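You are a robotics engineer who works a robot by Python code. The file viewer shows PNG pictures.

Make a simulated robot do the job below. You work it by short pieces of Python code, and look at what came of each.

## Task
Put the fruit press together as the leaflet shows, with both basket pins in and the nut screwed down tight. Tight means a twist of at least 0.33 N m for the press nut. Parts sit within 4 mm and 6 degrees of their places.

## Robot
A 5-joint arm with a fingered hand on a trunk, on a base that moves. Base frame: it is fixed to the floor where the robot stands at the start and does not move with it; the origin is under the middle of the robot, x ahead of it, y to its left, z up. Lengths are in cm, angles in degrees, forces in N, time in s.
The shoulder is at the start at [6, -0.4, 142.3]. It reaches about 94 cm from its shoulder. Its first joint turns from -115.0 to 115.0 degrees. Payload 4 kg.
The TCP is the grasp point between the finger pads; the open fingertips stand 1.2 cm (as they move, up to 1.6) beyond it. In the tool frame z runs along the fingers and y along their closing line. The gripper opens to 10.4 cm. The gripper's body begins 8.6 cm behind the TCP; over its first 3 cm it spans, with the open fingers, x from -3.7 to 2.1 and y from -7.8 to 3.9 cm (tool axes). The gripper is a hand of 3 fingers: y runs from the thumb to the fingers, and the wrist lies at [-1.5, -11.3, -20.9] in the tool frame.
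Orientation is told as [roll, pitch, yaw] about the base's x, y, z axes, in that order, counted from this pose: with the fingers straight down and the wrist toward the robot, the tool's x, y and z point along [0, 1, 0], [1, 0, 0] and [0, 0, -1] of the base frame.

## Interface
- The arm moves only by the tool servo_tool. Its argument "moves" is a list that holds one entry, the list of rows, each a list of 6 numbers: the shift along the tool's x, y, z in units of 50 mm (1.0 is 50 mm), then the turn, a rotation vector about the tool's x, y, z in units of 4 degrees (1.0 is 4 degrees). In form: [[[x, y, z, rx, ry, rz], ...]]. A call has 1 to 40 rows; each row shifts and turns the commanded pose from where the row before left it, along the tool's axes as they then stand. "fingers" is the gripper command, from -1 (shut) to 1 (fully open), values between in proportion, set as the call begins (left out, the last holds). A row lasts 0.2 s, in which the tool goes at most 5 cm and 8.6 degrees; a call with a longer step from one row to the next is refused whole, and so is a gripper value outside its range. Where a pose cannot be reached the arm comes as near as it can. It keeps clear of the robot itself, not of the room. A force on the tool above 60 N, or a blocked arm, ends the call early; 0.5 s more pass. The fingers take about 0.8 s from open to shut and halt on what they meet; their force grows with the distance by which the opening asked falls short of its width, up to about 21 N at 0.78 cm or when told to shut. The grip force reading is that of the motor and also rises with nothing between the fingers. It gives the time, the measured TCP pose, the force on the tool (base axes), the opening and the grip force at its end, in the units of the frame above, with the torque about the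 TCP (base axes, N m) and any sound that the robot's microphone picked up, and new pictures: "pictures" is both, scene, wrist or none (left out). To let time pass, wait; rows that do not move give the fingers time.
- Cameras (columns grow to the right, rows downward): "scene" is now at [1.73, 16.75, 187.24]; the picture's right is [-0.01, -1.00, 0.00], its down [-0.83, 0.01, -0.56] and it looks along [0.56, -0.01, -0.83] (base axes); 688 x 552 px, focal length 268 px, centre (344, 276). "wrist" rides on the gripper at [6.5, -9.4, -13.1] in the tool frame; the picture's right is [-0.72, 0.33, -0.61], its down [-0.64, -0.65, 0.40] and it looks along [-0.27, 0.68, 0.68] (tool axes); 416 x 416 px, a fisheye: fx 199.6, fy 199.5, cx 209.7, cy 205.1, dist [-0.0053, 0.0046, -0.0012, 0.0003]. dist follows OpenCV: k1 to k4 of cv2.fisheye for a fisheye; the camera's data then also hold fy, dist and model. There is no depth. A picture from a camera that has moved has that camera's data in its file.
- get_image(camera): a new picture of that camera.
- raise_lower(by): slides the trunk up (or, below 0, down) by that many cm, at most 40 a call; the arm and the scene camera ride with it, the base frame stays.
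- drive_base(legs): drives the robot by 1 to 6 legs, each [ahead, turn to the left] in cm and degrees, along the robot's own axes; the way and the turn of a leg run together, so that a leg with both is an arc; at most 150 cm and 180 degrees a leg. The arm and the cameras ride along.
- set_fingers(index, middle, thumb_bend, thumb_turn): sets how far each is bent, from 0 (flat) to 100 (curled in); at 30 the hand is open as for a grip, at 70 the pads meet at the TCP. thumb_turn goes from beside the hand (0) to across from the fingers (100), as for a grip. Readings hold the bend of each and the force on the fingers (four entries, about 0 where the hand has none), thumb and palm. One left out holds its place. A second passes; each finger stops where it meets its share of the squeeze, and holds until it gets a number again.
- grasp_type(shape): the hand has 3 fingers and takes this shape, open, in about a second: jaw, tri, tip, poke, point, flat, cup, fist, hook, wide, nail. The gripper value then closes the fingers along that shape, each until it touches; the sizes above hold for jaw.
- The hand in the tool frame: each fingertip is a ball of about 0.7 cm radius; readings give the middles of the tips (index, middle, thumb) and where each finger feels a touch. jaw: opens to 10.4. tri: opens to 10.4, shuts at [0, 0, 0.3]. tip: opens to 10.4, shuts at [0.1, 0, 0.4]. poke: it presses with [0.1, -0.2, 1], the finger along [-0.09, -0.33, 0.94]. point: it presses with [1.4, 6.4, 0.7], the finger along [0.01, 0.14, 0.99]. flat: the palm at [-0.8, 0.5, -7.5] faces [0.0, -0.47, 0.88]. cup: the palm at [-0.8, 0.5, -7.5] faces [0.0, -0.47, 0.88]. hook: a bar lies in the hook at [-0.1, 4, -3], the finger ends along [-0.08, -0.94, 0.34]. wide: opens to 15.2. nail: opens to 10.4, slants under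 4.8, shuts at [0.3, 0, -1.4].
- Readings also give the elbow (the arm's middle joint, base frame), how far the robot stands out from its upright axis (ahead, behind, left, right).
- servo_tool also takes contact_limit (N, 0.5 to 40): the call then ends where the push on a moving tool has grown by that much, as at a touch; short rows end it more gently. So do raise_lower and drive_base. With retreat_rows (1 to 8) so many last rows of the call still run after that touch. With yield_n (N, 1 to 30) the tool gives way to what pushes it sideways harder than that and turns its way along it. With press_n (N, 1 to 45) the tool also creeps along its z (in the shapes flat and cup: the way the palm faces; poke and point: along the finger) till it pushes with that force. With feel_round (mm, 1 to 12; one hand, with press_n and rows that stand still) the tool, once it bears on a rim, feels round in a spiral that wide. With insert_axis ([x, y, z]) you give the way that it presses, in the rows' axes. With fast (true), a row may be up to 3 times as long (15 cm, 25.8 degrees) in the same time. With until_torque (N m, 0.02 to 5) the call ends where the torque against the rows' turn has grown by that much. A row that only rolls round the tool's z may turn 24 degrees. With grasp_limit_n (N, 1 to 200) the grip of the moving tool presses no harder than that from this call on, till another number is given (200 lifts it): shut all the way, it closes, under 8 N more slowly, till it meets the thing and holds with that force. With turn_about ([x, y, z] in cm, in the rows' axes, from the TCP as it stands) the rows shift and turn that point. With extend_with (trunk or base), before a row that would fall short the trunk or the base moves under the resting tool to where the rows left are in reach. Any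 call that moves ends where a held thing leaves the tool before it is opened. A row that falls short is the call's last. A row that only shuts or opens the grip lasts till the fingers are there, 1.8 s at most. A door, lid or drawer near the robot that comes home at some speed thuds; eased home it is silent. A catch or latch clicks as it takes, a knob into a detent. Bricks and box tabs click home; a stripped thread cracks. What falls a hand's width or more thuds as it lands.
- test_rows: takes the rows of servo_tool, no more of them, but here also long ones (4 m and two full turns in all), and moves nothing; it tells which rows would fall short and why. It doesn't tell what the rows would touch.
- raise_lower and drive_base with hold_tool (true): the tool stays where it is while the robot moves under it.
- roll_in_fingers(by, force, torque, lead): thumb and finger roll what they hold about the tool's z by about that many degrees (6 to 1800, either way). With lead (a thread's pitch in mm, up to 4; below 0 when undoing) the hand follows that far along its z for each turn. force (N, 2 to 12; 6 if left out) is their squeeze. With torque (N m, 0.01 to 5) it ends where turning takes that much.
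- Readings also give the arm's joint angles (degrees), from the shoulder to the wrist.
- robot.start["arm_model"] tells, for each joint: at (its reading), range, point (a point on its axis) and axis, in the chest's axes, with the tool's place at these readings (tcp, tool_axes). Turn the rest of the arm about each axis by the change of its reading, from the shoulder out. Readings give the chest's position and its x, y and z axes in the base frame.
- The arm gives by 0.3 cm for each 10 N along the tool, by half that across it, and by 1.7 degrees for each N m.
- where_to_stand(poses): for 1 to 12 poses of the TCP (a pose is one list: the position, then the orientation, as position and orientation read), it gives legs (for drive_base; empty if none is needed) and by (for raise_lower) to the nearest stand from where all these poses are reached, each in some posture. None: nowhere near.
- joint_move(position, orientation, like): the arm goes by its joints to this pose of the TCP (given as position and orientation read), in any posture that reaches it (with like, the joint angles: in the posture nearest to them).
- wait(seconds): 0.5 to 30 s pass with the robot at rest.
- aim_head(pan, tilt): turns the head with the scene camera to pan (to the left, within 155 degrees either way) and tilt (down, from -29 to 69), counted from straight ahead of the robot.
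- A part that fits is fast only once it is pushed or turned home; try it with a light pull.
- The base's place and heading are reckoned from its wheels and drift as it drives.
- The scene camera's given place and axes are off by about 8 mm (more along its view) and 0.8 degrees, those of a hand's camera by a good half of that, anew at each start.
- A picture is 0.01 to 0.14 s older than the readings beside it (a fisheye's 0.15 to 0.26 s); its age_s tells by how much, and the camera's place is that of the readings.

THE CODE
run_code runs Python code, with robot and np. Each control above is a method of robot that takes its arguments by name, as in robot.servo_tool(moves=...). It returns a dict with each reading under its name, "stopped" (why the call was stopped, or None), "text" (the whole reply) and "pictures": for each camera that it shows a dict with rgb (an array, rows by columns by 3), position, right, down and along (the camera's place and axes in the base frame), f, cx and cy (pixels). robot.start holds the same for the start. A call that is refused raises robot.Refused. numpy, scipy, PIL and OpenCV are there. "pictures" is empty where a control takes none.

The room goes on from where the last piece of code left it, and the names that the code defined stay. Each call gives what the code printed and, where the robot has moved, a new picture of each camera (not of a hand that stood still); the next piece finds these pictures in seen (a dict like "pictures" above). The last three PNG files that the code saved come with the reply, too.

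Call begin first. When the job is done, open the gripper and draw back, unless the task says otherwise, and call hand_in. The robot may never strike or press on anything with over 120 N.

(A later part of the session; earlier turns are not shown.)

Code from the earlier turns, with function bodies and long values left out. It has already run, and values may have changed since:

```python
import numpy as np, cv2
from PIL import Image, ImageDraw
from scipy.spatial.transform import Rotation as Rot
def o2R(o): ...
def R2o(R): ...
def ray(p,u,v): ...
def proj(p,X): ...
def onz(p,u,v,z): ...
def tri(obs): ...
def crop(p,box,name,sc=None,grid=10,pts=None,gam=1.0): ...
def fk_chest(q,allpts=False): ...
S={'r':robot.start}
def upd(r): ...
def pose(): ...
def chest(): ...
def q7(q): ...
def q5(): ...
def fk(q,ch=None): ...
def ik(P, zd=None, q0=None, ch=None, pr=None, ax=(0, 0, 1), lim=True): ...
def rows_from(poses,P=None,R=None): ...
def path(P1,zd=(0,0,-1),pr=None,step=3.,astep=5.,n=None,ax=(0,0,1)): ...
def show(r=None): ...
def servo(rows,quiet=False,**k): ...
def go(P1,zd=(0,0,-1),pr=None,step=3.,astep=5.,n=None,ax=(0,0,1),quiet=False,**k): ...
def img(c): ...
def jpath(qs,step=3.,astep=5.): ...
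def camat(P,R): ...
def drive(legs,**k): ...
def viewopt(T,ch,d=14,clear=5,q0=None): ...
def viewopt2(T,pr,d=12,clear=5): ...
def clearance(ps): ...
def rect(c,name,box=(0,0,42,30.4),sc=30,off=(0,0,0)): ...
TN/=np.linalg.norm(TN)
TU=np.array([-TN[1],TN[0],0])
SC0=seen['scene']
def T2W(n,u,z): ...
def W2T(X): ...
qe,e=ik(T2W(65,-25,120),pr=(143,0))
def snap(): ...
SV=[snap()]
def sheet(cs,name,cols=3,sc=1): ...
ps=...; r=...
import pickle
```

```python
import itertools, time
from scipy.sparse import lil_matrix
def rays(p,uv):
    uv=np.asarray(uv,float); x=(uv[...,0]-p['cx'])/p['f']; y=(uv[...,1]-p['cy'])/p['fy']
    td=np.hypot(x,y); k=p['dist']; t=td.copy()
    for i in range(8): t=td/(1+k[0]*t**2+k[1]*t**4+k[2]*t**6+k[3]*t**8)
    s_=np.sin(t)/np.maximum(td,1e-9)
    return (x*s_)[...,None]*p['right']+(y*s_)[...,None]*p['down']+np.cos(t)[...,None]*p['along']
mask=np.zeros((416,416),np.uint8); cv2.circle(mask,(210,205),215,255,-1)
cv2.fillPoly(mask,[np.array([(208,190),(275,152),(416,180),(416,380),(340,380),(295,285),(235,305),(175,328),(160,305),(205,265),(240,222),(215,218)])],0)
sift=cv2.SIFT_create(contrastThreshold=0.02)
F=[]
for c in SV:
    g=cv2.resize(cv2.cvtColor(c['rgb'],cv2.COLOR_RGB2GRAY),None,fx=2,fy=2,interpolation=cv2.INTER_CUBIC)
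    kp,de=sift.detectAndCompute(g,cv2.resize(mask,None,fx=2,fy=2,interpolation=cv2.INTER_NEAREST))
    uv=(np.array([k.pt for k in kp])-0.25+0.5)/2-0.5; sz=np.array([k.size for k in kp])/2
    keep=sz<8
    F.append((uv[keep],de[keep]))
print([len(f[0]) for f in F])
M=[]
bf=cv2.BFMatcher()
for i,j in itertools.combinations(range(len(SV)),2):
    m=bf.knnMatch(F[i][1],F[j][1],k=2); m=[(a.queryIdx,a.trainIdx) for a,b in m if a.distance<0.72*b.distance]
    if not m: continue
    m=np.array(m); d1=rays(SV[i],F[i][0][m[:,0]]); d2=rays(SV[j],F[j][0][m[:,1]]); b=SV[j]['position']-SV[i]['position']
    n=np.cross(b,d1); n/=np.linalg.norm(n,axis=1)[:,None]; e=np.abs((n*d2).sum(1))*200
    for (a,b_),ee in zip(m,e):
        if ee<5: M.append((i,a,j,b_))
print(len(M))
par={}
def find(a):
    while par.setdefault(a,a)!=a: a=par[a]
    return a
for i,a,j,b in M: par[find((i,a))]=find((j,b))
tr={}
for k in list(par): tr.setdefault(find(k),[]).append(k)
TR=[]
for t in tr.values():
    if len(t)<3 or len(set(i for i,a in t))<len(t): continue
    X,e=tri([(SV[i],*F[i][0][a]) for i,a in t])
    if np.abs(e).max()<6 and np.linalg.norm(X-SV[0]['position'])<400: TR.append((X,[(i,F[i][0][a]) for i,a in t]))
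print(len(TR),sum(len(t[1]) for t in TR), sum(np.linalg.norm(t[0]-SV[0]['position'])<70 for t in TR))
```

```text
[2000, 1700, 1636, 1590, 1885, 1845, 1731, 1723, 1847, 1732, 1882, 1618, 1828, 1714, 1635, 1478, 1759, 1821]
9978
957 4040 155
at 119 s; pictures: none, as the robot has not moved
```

```python
nV=len(SV); oi=np.array([i for t in TR for i,uv in t[1]]); op=np.array([k for k,t in enumerate(TR) for _ in t[1]]); ouv=np.array([uv for t in TR for i,uv in t[1]])
CPs=np.array([c['position'] for c in SV]); CRs=np.array([np.array([c['right'],c['down'],c['along']]).T for c in SV])
CRs=Rot.from_matrix(CRs).as_matrix()
I0=dict(SV[0]); I0.update(position=np.zeros(3),right=np.array([1.,0,0]),down=np.array([0,1.,0]),along=np.array([0,0,1.]))
def unpack(x): return x[:6],x[6:6+6*nV].reshape(-1,6),x[6+6*nV:].reshape(-1,3)
def res(x):
    h,v,X=unpack(x)
    Rr=CRs@Rot.from_rotvec(np.radians(h[3:])).as_matrix()@Rot.from_rotvec(np.radians(v[:,3:])).as_matrix()
    Pp=CPs+CRs@h[:3]+v[:,:3]
    Xc=np.einsum('nji,nj->ni',Rr[oi],X[op]-Pp[oi])
    e=(proj(I0,Xc)-ouv)/0.4
    e=e/np.sqrt(np.sqrt(1+(e**2).sum(1)/2))[:,None]
    return np.r_[e.ravel(),(v/[.06,.06,.06,.12,.12,.12]).ravel(),h/[.5,.5,.5,.6,.6,.6]]
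x0=np.r_[np.zeros(6+6*nV),np.array([t[0] for t in TR]).ravel()]
J=lil_matrix((len(res(x0)),len(x0)),dtype=int)
for k in range(len(oi)):
    for rr in (2*k,2*k+1):
        J[rr,:6]=1; J[rr,6+6*oi[k]:12+6*oi[k]]=1; J[rr,6+6*nV+3*op[k]:9+6*nV+3*op[k]]=1
for k in range(6*nV): J[2*len(oi)+k,6+k]=1
for k in range(6): J[2*len(oi)+6*nV+k,k]=1
t0=time.time()
from scipy.optimize._numdiff import approx_derivative, group_columns
import scipy.sparse as sp, scipy.sparse.linalg as spl
J=J.tocsr(); G=group_columns(J); x=x0.copy(); lam=1e-3
for it in range(30):
    r_=res(x); Jm=approx_derivative(res,x,sparsity=(J,G),method='2-point',abs_step=1e-5); H=(Jm.T@Jm).tocsc()
    dx=spl.spsolve(H+lam*sp.diags(H.diagonal()),-Jm.T@r_)
    if (res(x+dx)**2).sum()<(r_**2).sum(): x=x+dx; lam=max(lam/5,1e-9)
    else: lam*=10
h,v,X=unpack(x); print(time.time()-t0,(res(x0)**2).sum(),(res(x)**2).sum(),len(oi)); print('handeye',h); print(v)
E=np.zeros((len(x),6)); E[:6]=np.eye(6); print('sd',np.sqrt(np.diag(spl.splu(H).solve(E)[:6])))
print('median px',np.median(np.abs(res(x)[:2*len(oi)]))*.4)
```

```text
8.577308177947998 7283.4019547460675 4102.057873769589 4040
handeye [-0.17 -0.09  0.11 -0.13 -0.25  0.  ]
[[-0.03 -0.07  0.03 -0.05  0.01  0.08]
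 [ 0.08 -0.01  0.03 -0.01 -0.01  0.15]
 [-0.02  0.01 -0.06 -0.03 -0.04 -0.08]
 [ 0.01  0.02  0.02  0.02  0.05 -0.07]
 [ 0.    0.01 -0.06  0.17 -0.02  0.04]
 [-0.1   0.01 -0.03 -0.06  0.02 -0.04]
 [-0.09  0.11 -0.02  0.06  0.05  0.05]
 [-0.02 -0.02  0.04  0.05 -0.    0.1 ]
 [ 0.03 -0.01  0.03 -0.01  0.06 -0.03]
 [-0.03  0.03  0.01  0.02 -0.12 -0.  ]
 [-0.04 -0.06  0.01 -0.07 -0.11 -0.12]
 [ 0.19  0.03  0.04 -0.06 -0.04 -0.02]
 [-0.04 -0.02 -0.09 -0.03 -0.01 -0.14]
 [ 0.   -0.01 -0.07  0.07 -0.01  0.11]
 [ 0.03 -0.01  0.02 -0.07  0.    0.02]
 [-0.01 -0.01 -0.03  0.02  0.11 -0.03]
 [ 0.03 -0.01  0.04 -0.    0.06 -0.01]
 [ 0.03  0.01  0.07 -0.02 -0.02 -0.  ]]
sd [0.04 0.03 0.06 0.05 0.05 0.06]
median px 0.11976617696042205
at 119 s; pictures: none, as the robot has not moved
```

```python
HE=h.copy()
GF={'R':np.array([TN,TU,[0,0,1.]]),'t':np.zeros(3)}   # odometry -> bench frame
def pose():
    r=S['r']; return GF['R']@np.array(r['position'],float)+GF['t'],GF['R']@o2R(r['orientation'])
def chest():
    r=S['r']; return GF['R']@np.array(r['chest position'],float)+GF['t'],GF['R']@np.array(r['chest axes'],float).T
def fixcam(c,dv=np.zeros(6),he=True):
    o=dict(c); M=Rot.from_matrix(np.array([c['right'],c['down'],c['along']]).T).as_matrix(); hh=HE if he else np.zeros(6)
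    o['position']=GF['R']@(c['position']+M@hh[:3]+dv[:3])+GF['t']
    M=GF['R']@M@Rot.from_rotvec(np.radians(hh[3:])).as_matrix()@Rot.from_rotvec(np.radians(dv[3:])).as_matrix()
    o['right'],o['down'],o['along']=M.T
    return o
V=[fixcam(c,v[i]) for i,c in enumerate(SV)]
def snap(wait=0.5):
    if wait: upd(robot.wait(seconds=wait))
    c=fixcam(robot.get_image(camera='wrist')['pictures']['wrist']); c['P'],c['R']=pose(); c['q']=q5(); return c
def show(r=None):
    r=r or S['r']; P,R=pose()
    print('t',r['time'],'P',P,'o',R2o(R).round(1),'F',(GF['R']@r['contact_force']).round(1),'M',(GF['R']@r['moment']),'w',r['grip_width'],'gf',r['grasp_force'],'ff',r.get('finger forces'),'q',q5(),'stop',r.get('stopped'))
    known=('time','position','orientation','contact_force','moment','grip_width','grasp_force','shape','bend','finger forces','fingertips','joint angles','elbow','trunk travel','robot x','stands out','chest','head pan','joints allow')
    for l in r['text'].split('\n'):
        if l and not l.startswith(known): print('   |',l)
def top(c,z,box,sc=30,grid=2,pts=None,gam=1.0):
    n0,n1,u0,u1=box
    U,N=np.meshgrid(u1-(np.arange(int((u1-u0)*sc))+.5)/sc,n1-(np.arange(int((n1-n0)*sc))+.5)/sc)
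    uv=proj(c,np.stack([N,U,np.full_like(N,z)],-1)).astype(np.float32)
    o=cv2.remap(c['rgb'],uv[...,0],uv[...,1],cv2.INTER_CUBIC)
    if gam!=1: o=(255*(o/255.)**gam).astype(np.uint8)
    im=Image.fromarray(o); d=ImageDraw.Draw(im)
    if grid:
        for n in np.arange(np.ceil(n0/grid)*grid,n1,grid):
            Y=(n1-n)*sc; d.text((2,Y-5),'%g'%n,fill=(255,255,0))
            for u in np.arange(np.ceil(u0/grid)*grid,u1,grid):
                X=(u1-u)*sc; d.line([(X-2,Y),(X+2,Y)],fill=(255,255,0)); d.line([(X,Y-2),(X,Y+2)],fill=(255,255,0))
        for u in np.arange(np.ceil(u0/grid)*grid,u1,grid): d.text(((u1-u)*sc-8,2),'%g'%u,fill=(255,255,0))
    if pts is not None:
        for X in np.reshape(pts,(-1,3)):
            Q=onz(c,*proj(c,X),z); x_,y_=(u1-Q[1])*sc,(n1-Q[0])*sc; d.ellipse([x_-1,y_-1,x_+1,y_+1],fill=(0,255,255))
    return im
def tile(ims,name,cols=2):
    w=max(i.width for i in ims); h_=max(i.height for i in ims); rows=-(-len(ims)//cols)
    o=Image.new('RGB',(w*cols,h_*rows))
    for k,i in enumerate(ims): o.paste(i,((k%cols)*w,(k//cols)*h_))
    o.save(name)
Xs=X@GF['R'].T; near=(Xs[:,0]>56)&(Xs[:,0]<104)&(Xs[:,1]>-53)&(Xs[:,2]>80)&(Xs[:,2]<110); print(np.sort(Xs[near,2]).round(1))
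crop(V[6],(10,80,270,340),'a.png',sc=5); crop(V[1],(0,75,200,345),'b.png',sc=5); crop(V[5],(0,120,260,400),'c.png',sc=5)
```

```text
[ 83.2  84.2  85.2  85.6  85.6  85.8  85.8  85.8  85.8  85.8  85.8  85.8  85.8  85.9  85.9  85.9  85.9  85.9  85.9  85.9  86.   86.2  86.2  86.2  86.2  86.2
  86.3  86.3  86.3  86.3  86.3  86.4  86.4  86.4  86.4  86.5  86.5  86.5  86.5  86.6  86.6  86.6  86.6  86.6  86.7  86.7  86.8  86.8  86.8  86.8  86.8  86.8
  86.9  87.   87.   87.1  87.1  87.1  87.2  87.3  87.4  87.5  87.5  87.5  87.6  87.7  87.7  87.8  87.9  87.9  87.9  88.   88.   88.   88.1  88.2  88.2  88.3
  88.3  88.4  88.4  88.4  88.4  88.5  88.5  88.5  88.6  88.6  88.6  88.7  88.7  88.8  88.9  88.9  89.   89.1  89.1  89.1  89.2  89.6  89.7  89.9  90.   90.
  90.   90.1  90.1  90.2  90.2  90.3  90.3  90.7  90.7  91.1  91.2  91.4  91.4  91.7  91.8  91.8  92.4  92.6  93.2  93.4  93.7  93.8  93.9  94.   94.3  94.7
  94.8  94.8  95.1  95.3  95.3  95.4  95.4  95.5  95.7  95.8  95.8  95.8  95.8  95.8  95.8  95.9  95.9  96.   96.1  96.1  96.3  96.3  96.4  97.3  97.3  97.6
  98.8 101.7]
at 119 s; pictures: a.png, b.png, c.png
```

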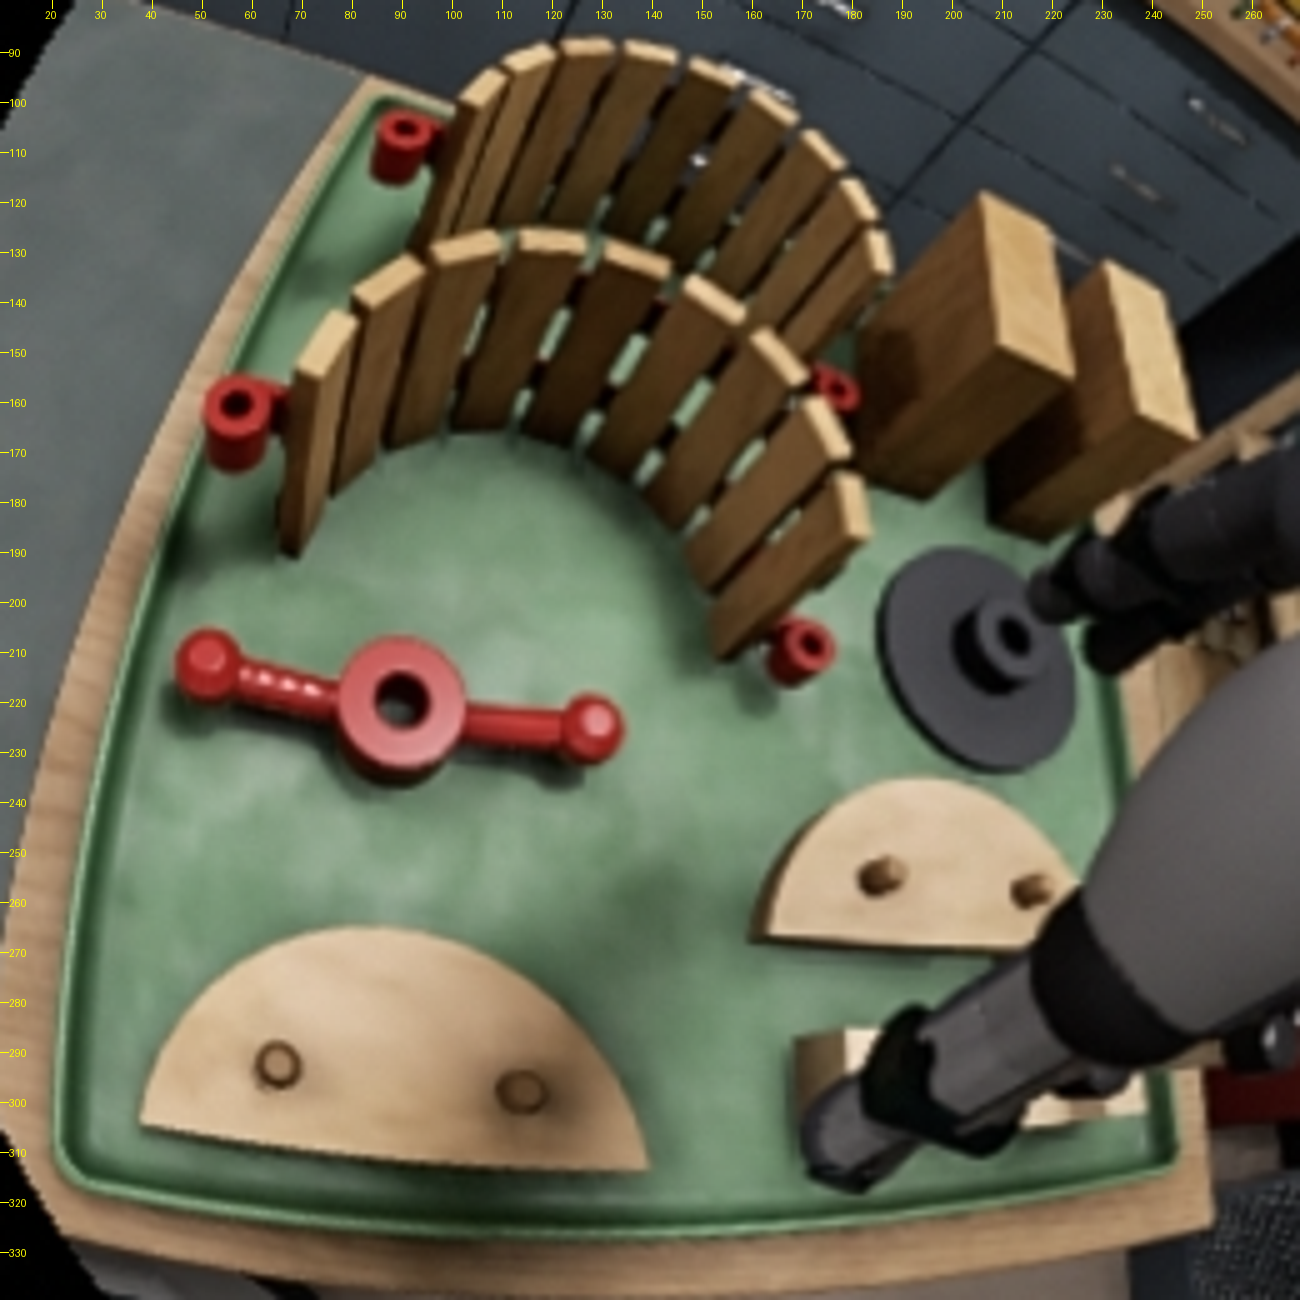

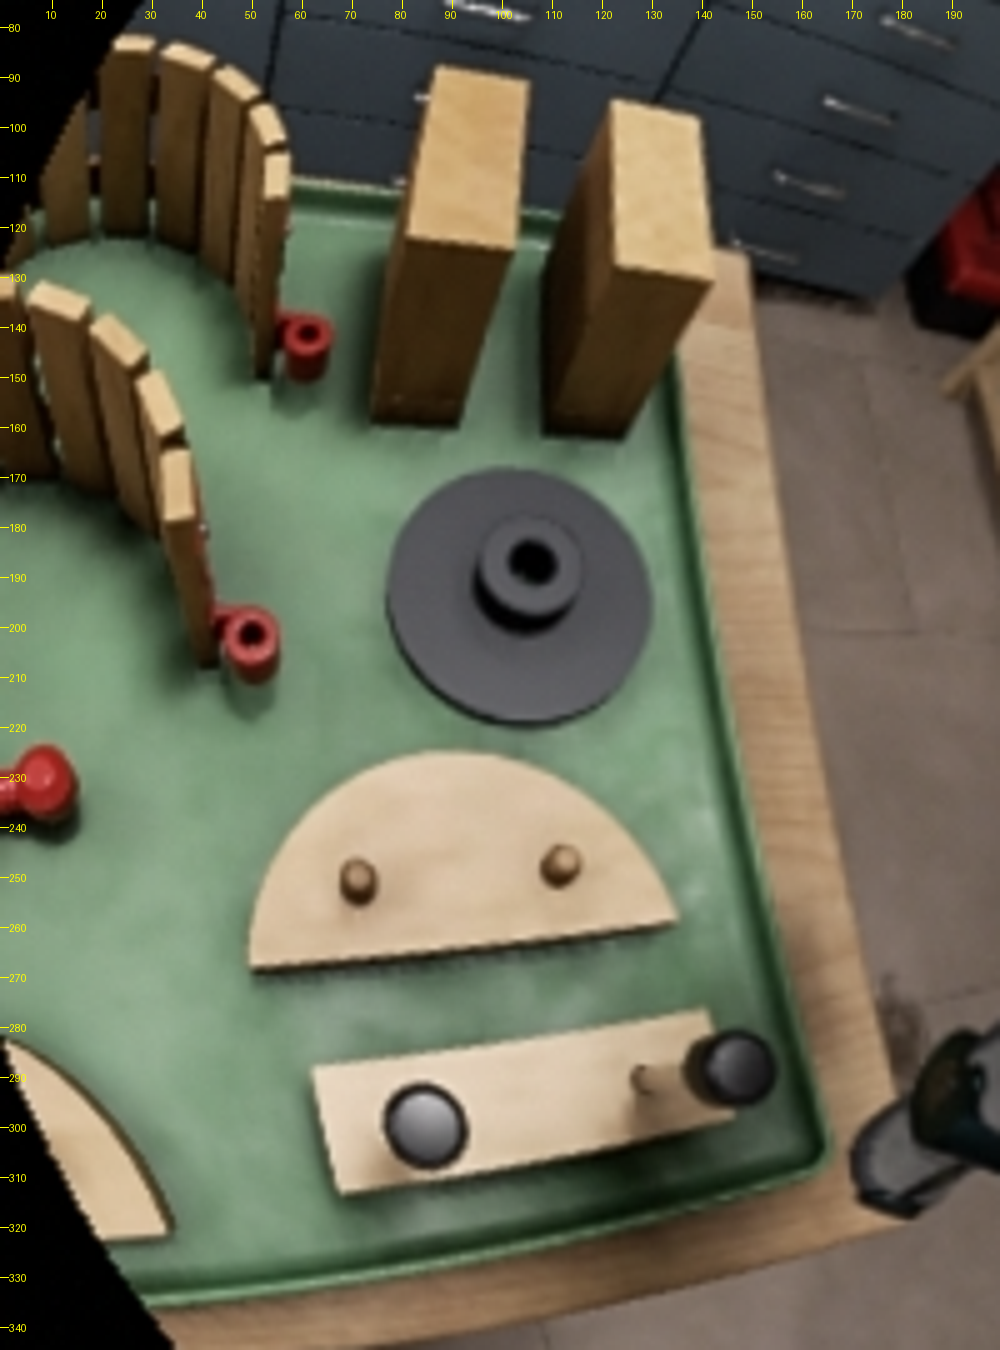

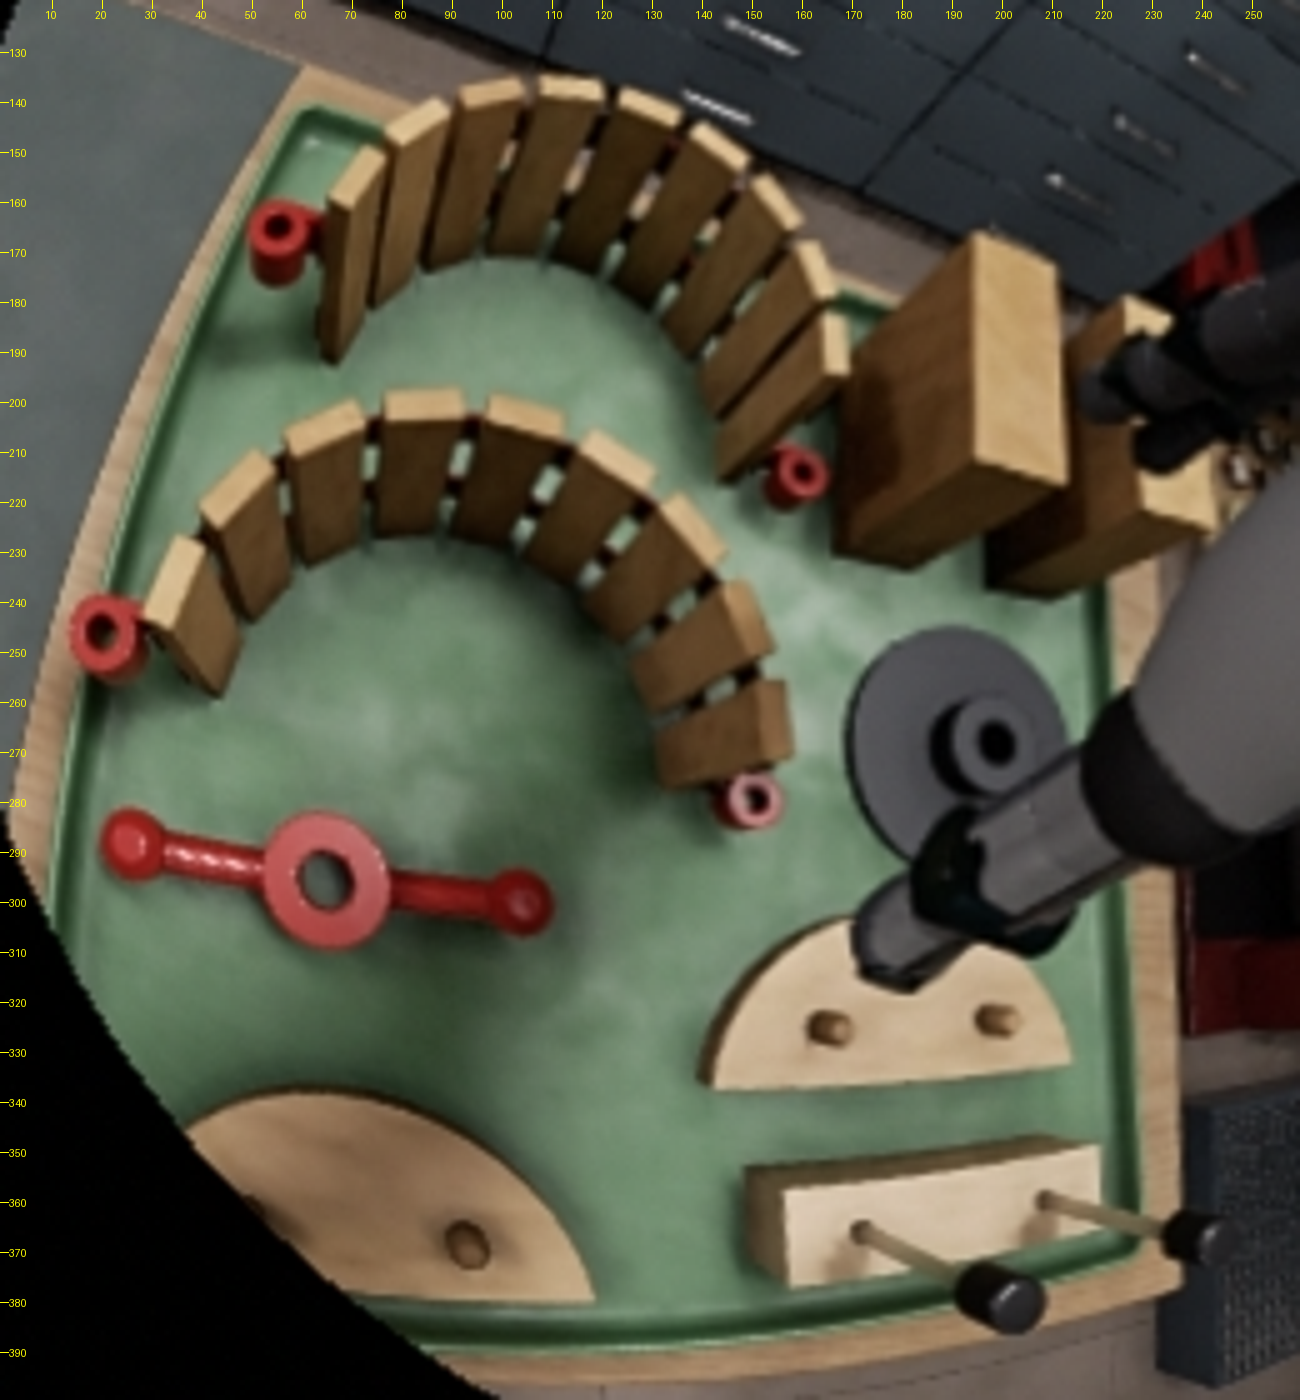

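```python
def PX(c,x0,y0,sc): return lambda X,Y:(c,x0+X/sc-.5,y0+Y/sc-.5)
a=PX(V[6],10,80,5); b=PX(V[1],0,75,5); c=PX(V[5],0,120,5)
K={}
def T(name,*obs):
    X,e=tri(obs); K[name]=X; print(name,X,np.abs(e).max())
T('A_r',a(649,1168),b(168,1235),c(594,1299)); T('A_pegR',a(522,1093),c(470,1250))
T('B_l',a(768,935),b(250,967),c(712,1088)); T('B_r',b(678,916),c(1071,1062))
T('B_pegL',b(358,876),a(890,870),c(840,1030)); T('B_pegR',b(565,860),a(1042,884),c(1008,1021))
T('nut',a(402,700),c(325,880)); T('nutL',a(208,665),c(133,845)); T('nutR',a(590,728),c(520,902),b(45,780))
T('N_lugL',a(237,403),c(103,631)); T('N_lugR',a(811,645),b(252,633),c(756,799))
T('F_lugL',a(405,128),c(278,227)); T('F_lugR',a(838,390),b(309,334),c(803,472))
T('N_s9',a(852,508),b(177,484),c(772,720)); T('N_s5',a(636,262),c(525,414)); T('N_s1',a(326,345),c(175,584))
T('b1_nl',a(996,343),b(406,235),c(974,457)); T('b1_nr',a(1074,378),b(514,250),c(1067,486)); T('b1_fl',a(982,191),b(436,66),c(973,231)); T('b1_fr',a(1052,226),b(529,81),c(1057,265))
T('b1_nlb',b(371,423),c(833,552)); T('b1_nrb',b(458,427),c(910,570),a(925,498))
T('b2_nl',a(1135,412),b(614,266),c(1141,509)); T('b2_nr',a(1201,438),b(713,280),c(1217,529)); T('b2_fl',a(1104,260),b(611,99),c(1124,296)); T('b2_fr',b(699,118),a(1163,290))
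T('disc',a(1014,635),b(533,562),c(997,742)); T('pinL',b(426,1127),c(1014,1303)); T('pinR',b(741,1068),c(1207,1243)); T('holeR',b(642,1079),c(1045,1200))
print('A_l',onz(*a(139,1122),K['A_r'][2]),'A_pegL',onz(*a(278,1065),K['B_pegL'][2]),'A apex',onz(*a(390,926),K['A_r'][2]))
crop(V[10],(0,80,140,270),'a.png',sc=6); crop(V[12],(65,40,225,180),'b.png',sc=7); crop(V[13],(0,170,130,320),'c.png',sc=7)
```

```text
A_r [ 60.29 -27.    87.9 ] 0.3
A_pegR [ 62.16 -23.16  89.03] 0.3
B_l [ 67.59 -30.8   87.86] 0.2
B_r [ 68.16 -44.57  88.19] 0.4
B_pegL [ 69.82 -34.42  89.36] 0.4
B_pegR [ 70.04 -40.83  89.31] 0.4
nut [ 72.23 -18.71  88.72] 0.0
nutL [ 71.68 -13.02  88.85] 0.0
nutR [ 72.79 -24.41  88.62] 0.2
N_lugL [ 76.31 -12.38  94.12] 0.1
N_lugR [ 76.98 -31.2   89.65] 0.3
F_lugL [ 88.03 -12.94  94.1 ] 0.0
F_lugR [ 88.51 -31.82  89.59] 0.0
N_s9 [ 78.19 -29.24  95.59] 0.4
N_s5 [ 84.48 -21.52  95.4 ] 0.1
N_s1 [ 77.62 -14.25  95.64] 0.1
b1_nl [ 87.22 -34.66  96.16] 0.4
b1_nr [ 87.18 -38.2   96.33] 0.3
b1_fl [ 96.11 -34.32  96.28] 0.1
b1_fr [ 96.14 -37.94  96.46] 0.3
b1_nlb [ 87.27 -34.72  86.34] 0.1
b1_nrb [ 87.45 -38.17  86.4 ] 0.6
b2_nl [ 87.38 -41.66  96.13] 0.2
b2_nr [ 87.31 -45.06  96.55] 0.5
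b2_fl [ 96.37 -41.31  96.28] 0.3
b2_fr [ 96.51 -44.97  96.4 ] 0.3
disc [ 80.35 -40.72  88.82] 0.2
pinL [ 62.99 -34.98  97.82] 0.0
pinR [ 63.16 -42.09  97.48] 0.7
holeR [ 63.27 -41.86  90.02] 0.1
A_l [ 59.79 -13.07  87.9 ] A_pegL [ 61.96 -16.75  89.36] A apex [ 66.16 -19.39  87.9 ]
at 119 s; pictures: a.png, b.png, c.png
```

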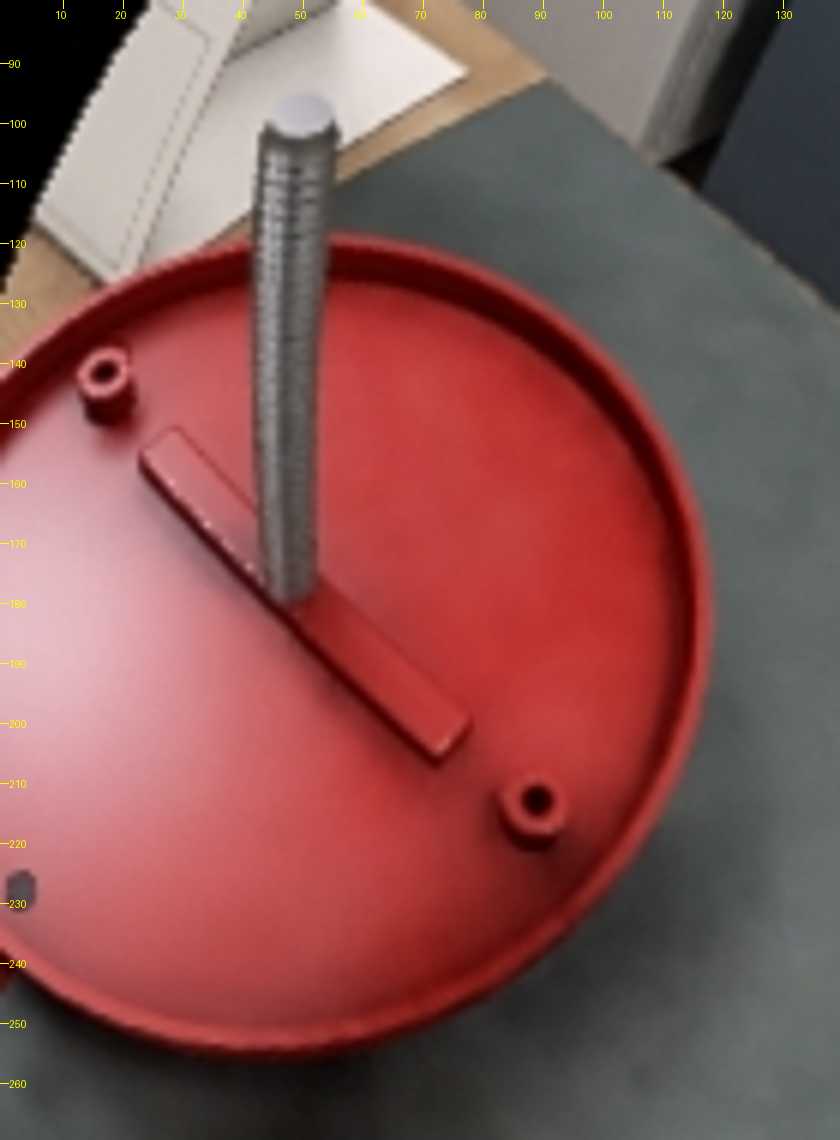

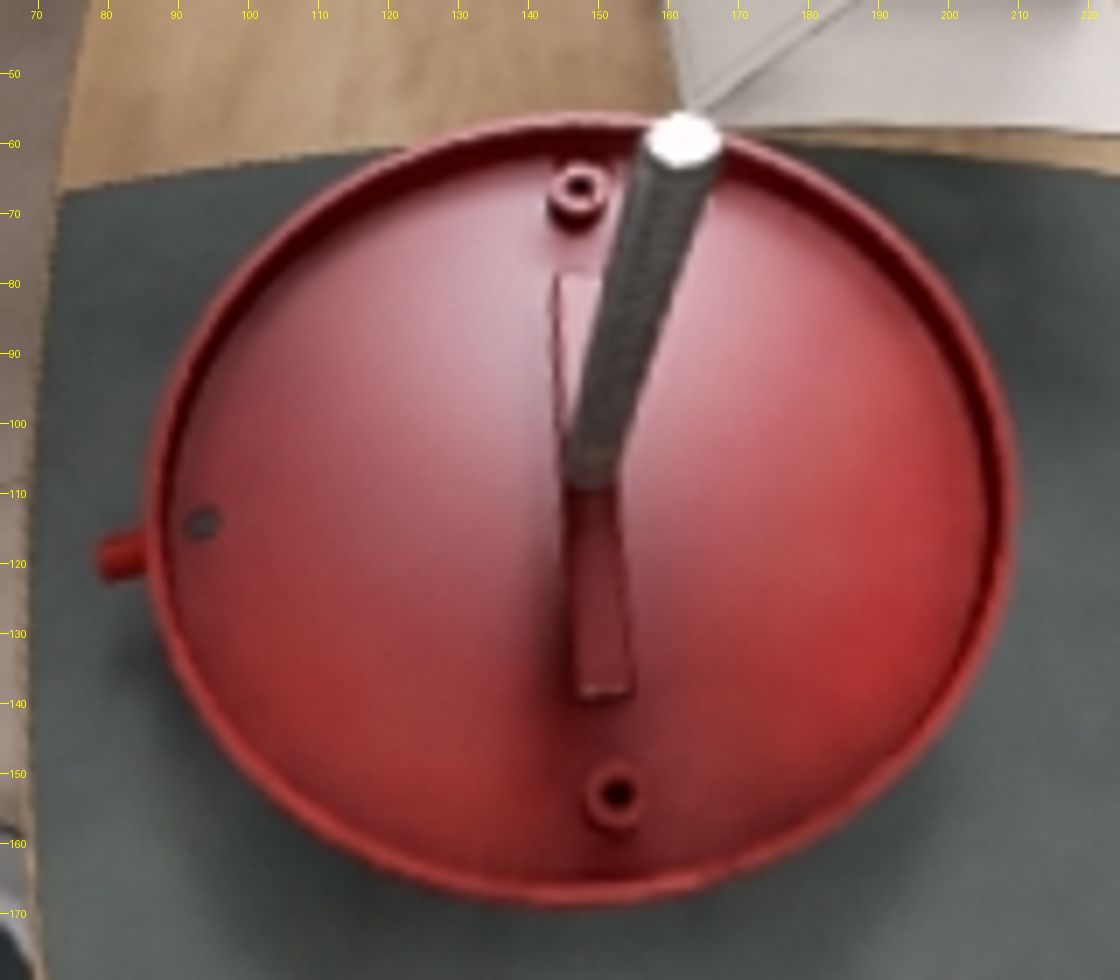

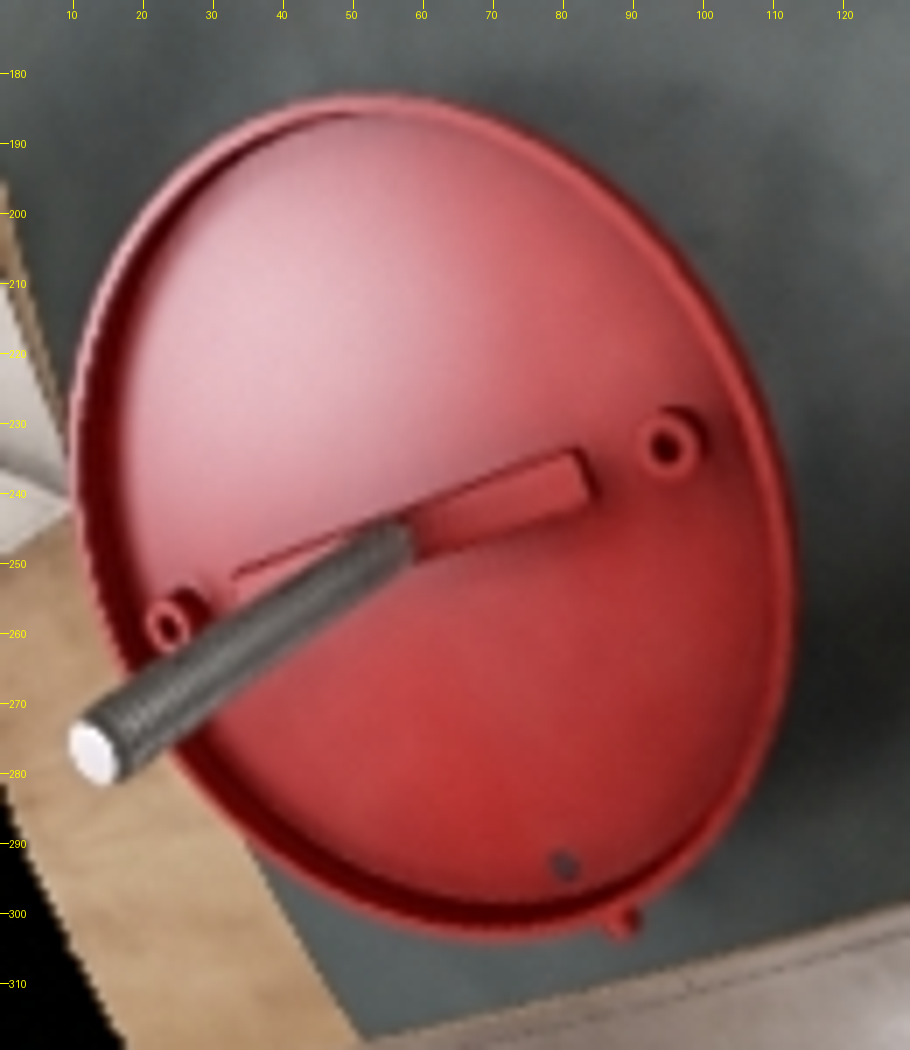

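```python
a=PX(V[10],0,80,6); b=PX(V[12],65,40,7); c=PX(V[13],0,170,7)
T('sp_top',a(302,116),b(683,139),c(93,752)); T('sockL',a(105,373),b(579,188),c(169,627)); T('sockR',a(537,799),b(617,793),c(666,448))
T('drain',a(20,890),b(202,523),c(565,865))
T('ribRf',a(469,716),b(630,686),c(573,455)); T('ribRn',a(438,755),b(583,692),c(590,497))
T('ribLf',a(174,427),c(236,578)); T('ribLn',a(141,455),b(558,274))
def circ(C,r,n=60,a0=0,a1=360):
    t=np.radians(np.linspace(a0,a1,n)); return np.array(C,float)+r*np.stack([np.cos(t),np.sin(t),0*t],-1)
ims=[top(V[i],92.2,(60,90,2,32),sc=20) for i in (10,12,13,16)]; tile(ims,'a.png')
ims=[top(V[i],88.0,(58,86,-48,-10),sc=20) for i in (1,6,7,8)]; tile(ims,'b.png')
```

```text
sp_top [ 73.85  17.19 106.55] 0.3
sockL [73.9  26.62 91.73] 0.3
sockR [73.83  7.84 91.84] 0.2
drain [63.06 17.28 90.39] 0.3
ribRf [74.48 10.74 91.45] 0.2
ribRn [73.23 10.77 91.17] 0.2
ribLf [74.52 23.66 91.26] 0.4
ribLn [73.24 23.69 91.28] 0.0
at 119 s; pictures: a.png, b.png
```

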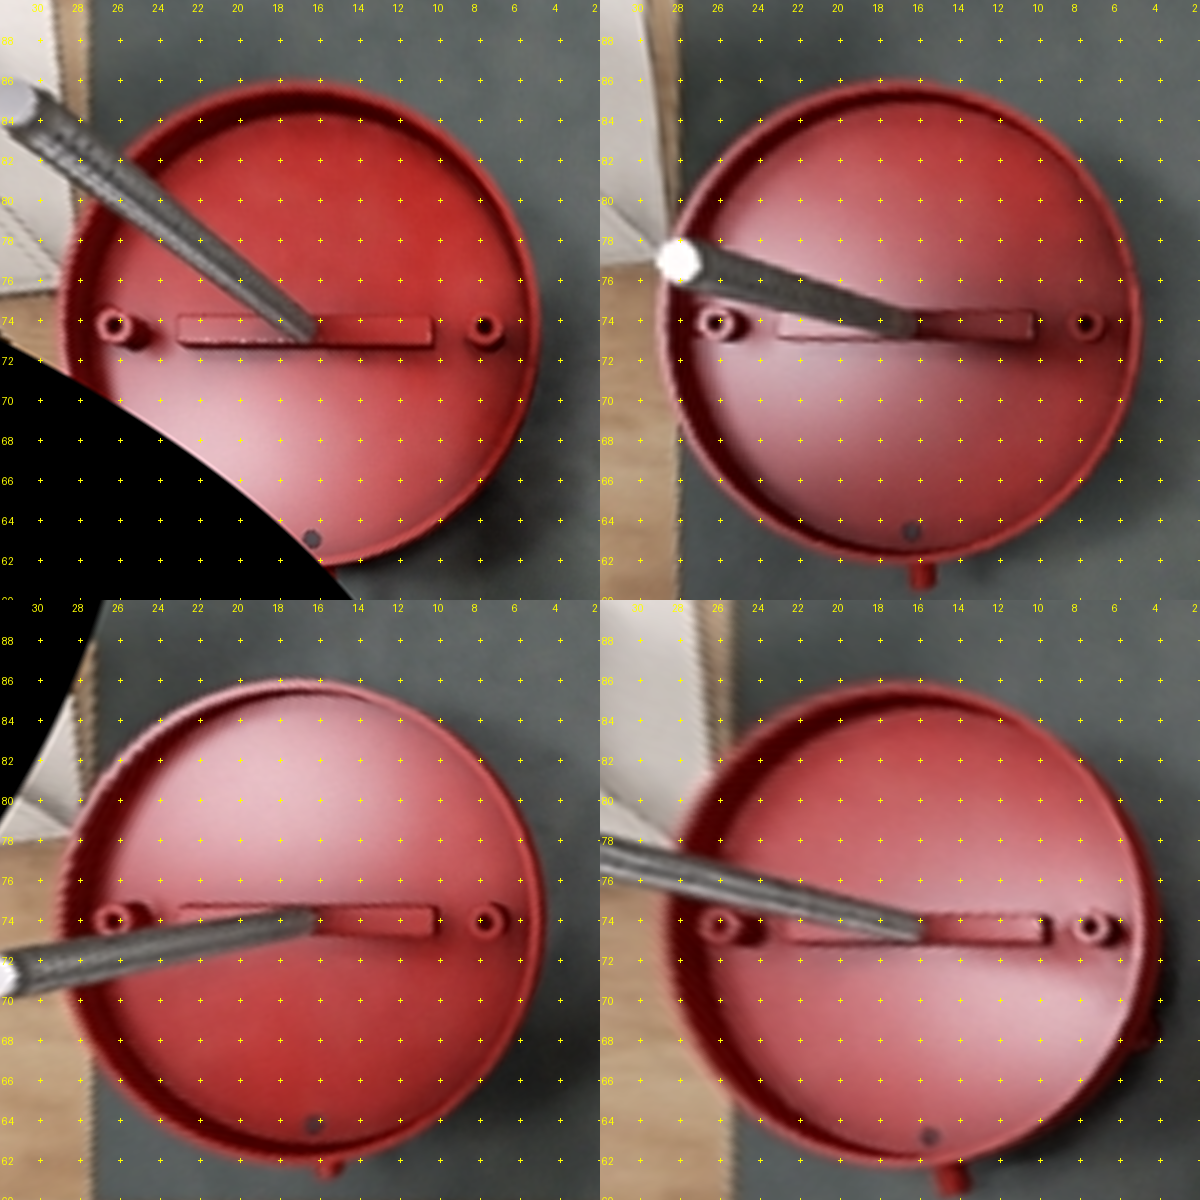

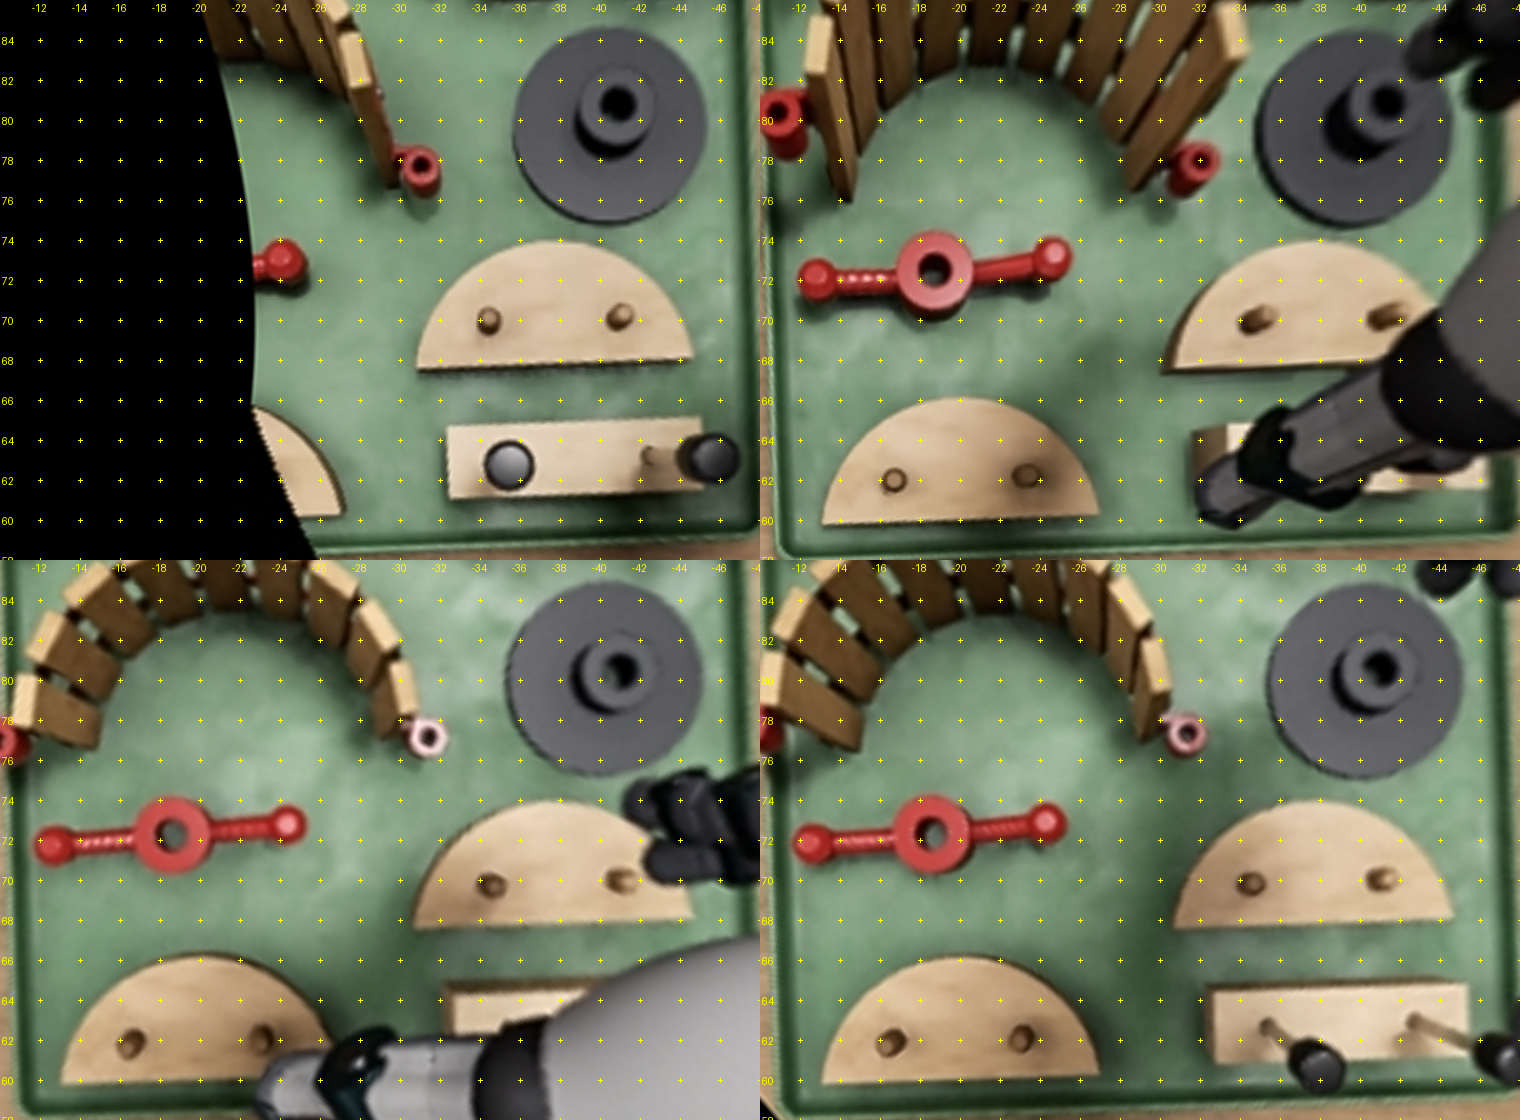

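```python
C0=np.array([73.86,17.22,90.4])
r=go([72,-10,128],pr=(130,0),quiet=True)
def fingers(v,n=1,**k): return servo([[0]*6]*n,fingers=v,quiet=True,**k)
for sh in ('jaw','tri','tip','nail','wide'):
    upd(robot.grasp_type(shape=sh))
    for v_ in (1,.6,.3,0,-.4,-.7,-1):
        r=fingers(v_); print(sh,v_,r['grip_width'],r['bend'],r['fingertips'],r['grasp_force'])
upd(robot.grasp_type(shape='jaw')); r=fingers(0.4)
```

```text
jaw 1 10.37 [30.0, 30.0, 30.0, 97.0] [[0.61, 5.87, 0.33], [-1.12, 5.88, 0.4], [0.05, -5.87, 0.15]] 0.2
jaw 0.6 8.39 [38.0, 38.0, 38.0, 99.0] [[0.61, 4.85, 0.51], [-1.12, 4.95, 0.3], [0.06, -4.64, 0.35]] 0.0
jaw 0.3 6.92 [44.0, 44.0, 43.0, 99.0] [[0.67, 4.14, 0.4], [-1.11, 4.03, 0.47], [-0.01, -4.13, 0.28]] 0.1
jaw 0 5.06 [51.0, 50.0, 51.0, 100.0] [[0.66, 3.22, 0.4], [-1.06, 3.32, 0.38], [-0.06, -3.28, 0.33]] 0.1
jaw -0.4 3.08 [59.0, 59.0, 58.0, 100.0] [[0.6, 2.22, 0.44], [-1.12, 2.22, 0.41], [-0.02, -2.37, 0.28]] 0.0
jaw -0.7 1.57 [64.0, 64.0, 64.0, 100.0] [[0.61, 1.53, 0.35], [-1.15, 1.52, 0.37], [0.05, -1.53, 0.18]] 0.1
jaw -1 0.0 [70.0, 71.0, 70.0, 100.0] [[0.44, 0.41, 0.35], [-1.19, 0.21, 0.3], [-0.14, -0.37, 0.29]] 20.5
tri 1 10.11 [31.0, 30.0, 31.0, 97.0] [[0.9, 5.61, 0.41], [-0.92, 5.84, 0.34], [0.01, -5.99, 0.14]] 0.1
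tri 0.6 8.06 [38.0, 38.0, 40.0, 99.0] [[0.94, 4.76, 0.41], [-0.92, 4.84, 0.39], [-0.05, -4.88, 0.31]] 0.0
tri 0.3 6.64 [44.0, 44.0, 45.0, 99.0] [[0.75, 4.08, 0.42], [-0.86, 4.13, 0.45], [0.09, -4.09, 0.31]] 0.0
tri 0 5.18 [50.0, 50.0, 51.0, 100.0] [[0.75, 3.32, 0.37], [-0.91, 3.29, 0.42], [0.01, -3.33, 0.34]] 0.0
tri -0.4 3.11 [59.0, 59.0, 58.0, 100.0] [[0.85, 2.16, 0.34], [-0.93, 2.17, 0.43], [0.05, -2.18, 0.26]] 0.0
tri -0.7 1.59 [66.0, 67.0, 65.0, 100.0] [[0.83, 1.33, 0.29], [-0.9, 1.17, 0.33], [0.06, -1.02, 0.03]] 0.0
tri -1 0.01 [70.0, 71.0, 70.0, 100.0] [[0.78, 0.18, 0.4], [-0.83, 0.27, 0.4], [-0.03, -0.46, 0.34]] 20.7
tip 1 9.04 [31.0, 93.0, 35.0, 97.0] [[0.09, 5.91, 0.13], [-0.88, -0.43, -4.68], [0.14, -5.94, 0.14]] 0.1
tip 0.6 8.57 [38.0, 93.0, 37.0, 99.0] [[0.03, 4.83, 0.33], [-0.88, -0.43, -4.68], [-0.05, -4.83, 0.23]] 0.0
tip 0.3 7.05 [44.0, 93.0, 43.0, 100.0] [[0.02, 4.01, 0.55], [-0.88, -0.43, -4.68], [-0.02, -4.14, 0.29]] 0.0
tip 0 5.12 [50.0, 93.0, 50.0, 100.0] [[-0.03, 3.27, 0.35], [-0.88, -0.43, -4.68], [-0.05, -3.36, 0.29]] 0.0
tip -0.4 3.16 [58.0, 93.0, 58.0, 100.0] [[0.08, 2.16, 0.32], [-0.88, -0.43, -4.68], [0.01, -2.19, 0.35]] 0.1
tip -0.7 1.51 [64.0, 93.0, 64.0, 100.0] [[0.1, 1.39, 0.42], [-0.88, -0.43, -4.68], [-0.01, -1.56, 0.25]] 0.2
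tip -1 0.0 [70.0, 94.0, 70.0, 100.0] [[0.22, 0.41, 0.36], [-0.94, -0.38, -4.89], [-0.04, -0.45, 0.29]] 21.2
nail 1 9.13 [31.0, 93.0, 34.0, 98.0] [[0.12, 5.84, 0.23], [-0.92, -0.38, -4.74], [-0.05, -5.98, 0.13]] 0.0
nail 0.6 8.16 [38.0, 93.0, 39.0, 98.0] [[0.03, 4.71, 0.44], [-0.92, -0.38, -4.74], [-0.07, -5.06, 0.31]] 0.1
nail 0.3 6.96 [47.0, 93.0, 43.0, 100.0] [[0.04, 3.88, 0.15], [-0.88, -0.37, -4.79], [-0.02, -3.88, 0.16]] 8.4
nail 0 5.3 [57.0, 93.0, 38.0, 100.0] [[0.0, 3.26, -1.09], [-0.89, -0.46, -4.67], [0.04, -3.35, -1.14]] 0.0
nail -0.4 3.1 [70.0, 93.0, 50.0, 100.0] [[0.21, 2.3, -1.43], [-0.89, -0.46, -4.67], [0.17, -2.45, -1.45]] 0.0
nail -0.7 1.53 [73.0, 93.0, 50.0, 100.0] [[0.32, 1.37, -1.36], [-0.92, -0.41, -4.83], [0.2, -1.64, -1.54]] 0.0
nail -1 0.0 [76.0, 93.0, 51.0, 100.0] [[0.43, 0.44, -1.34], [-0.85, -0.39, -4.75], [0.21, -0.69, -1.5]] 12.5
wide 1 15.21 [14.0, 16.0, 0.0, 100.0] [[0.49, 8.27, -1.52], [-1.12, 8.35, -1.3], [0.03, -8.33, -1.45]] 0.0
wide 0.6 12.21 [26.0, 25.0, 0.0, 99.0] [[0.64, 6.7, -0.17], [-1.08, 6.8, -0.07], [0.01, -6.86, -0.38]] 0.1
wide 0.3 10.14 [32.0, 32.0, 33.0, 97.0] [[0.63, 5.67, 0.29], [-1.11, 5.8, 0.43], [0.03, -5.88, 0.18]] 0.0
wide 0 7.55 [41.0, 41.0, 41.0, 99.0] [[0.6, 4.36, 0.34], [-1.09, 4.52, 0.4], [-0.05, -4.54, 0.32]] 0.1
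wide -0.4 4.53 [53.0, 53.0, 53.0, 100.0] [[0.61, 2.87, 0.42], [-1.12, 2.96, 0.44], [-0.06, -3.04, 0.35]] 0.0
wide -0.7 2.25 [68.0, 62.0, 62.0, 100.0] [[0.6, 1.23, 0.3], [-1.15, 1.84, 0.29], [0.12, -1.17, 0.12]] 0.1
wide -1 0.0 [70.0, 71.0, 70.0, 100.0] [[0.73, 0.43, 0.45], [-1.08, 0.43, 0.29], [0.04, -0.35, 0.28]] 20.7
at 170 s; pictures: scene, wrist
```

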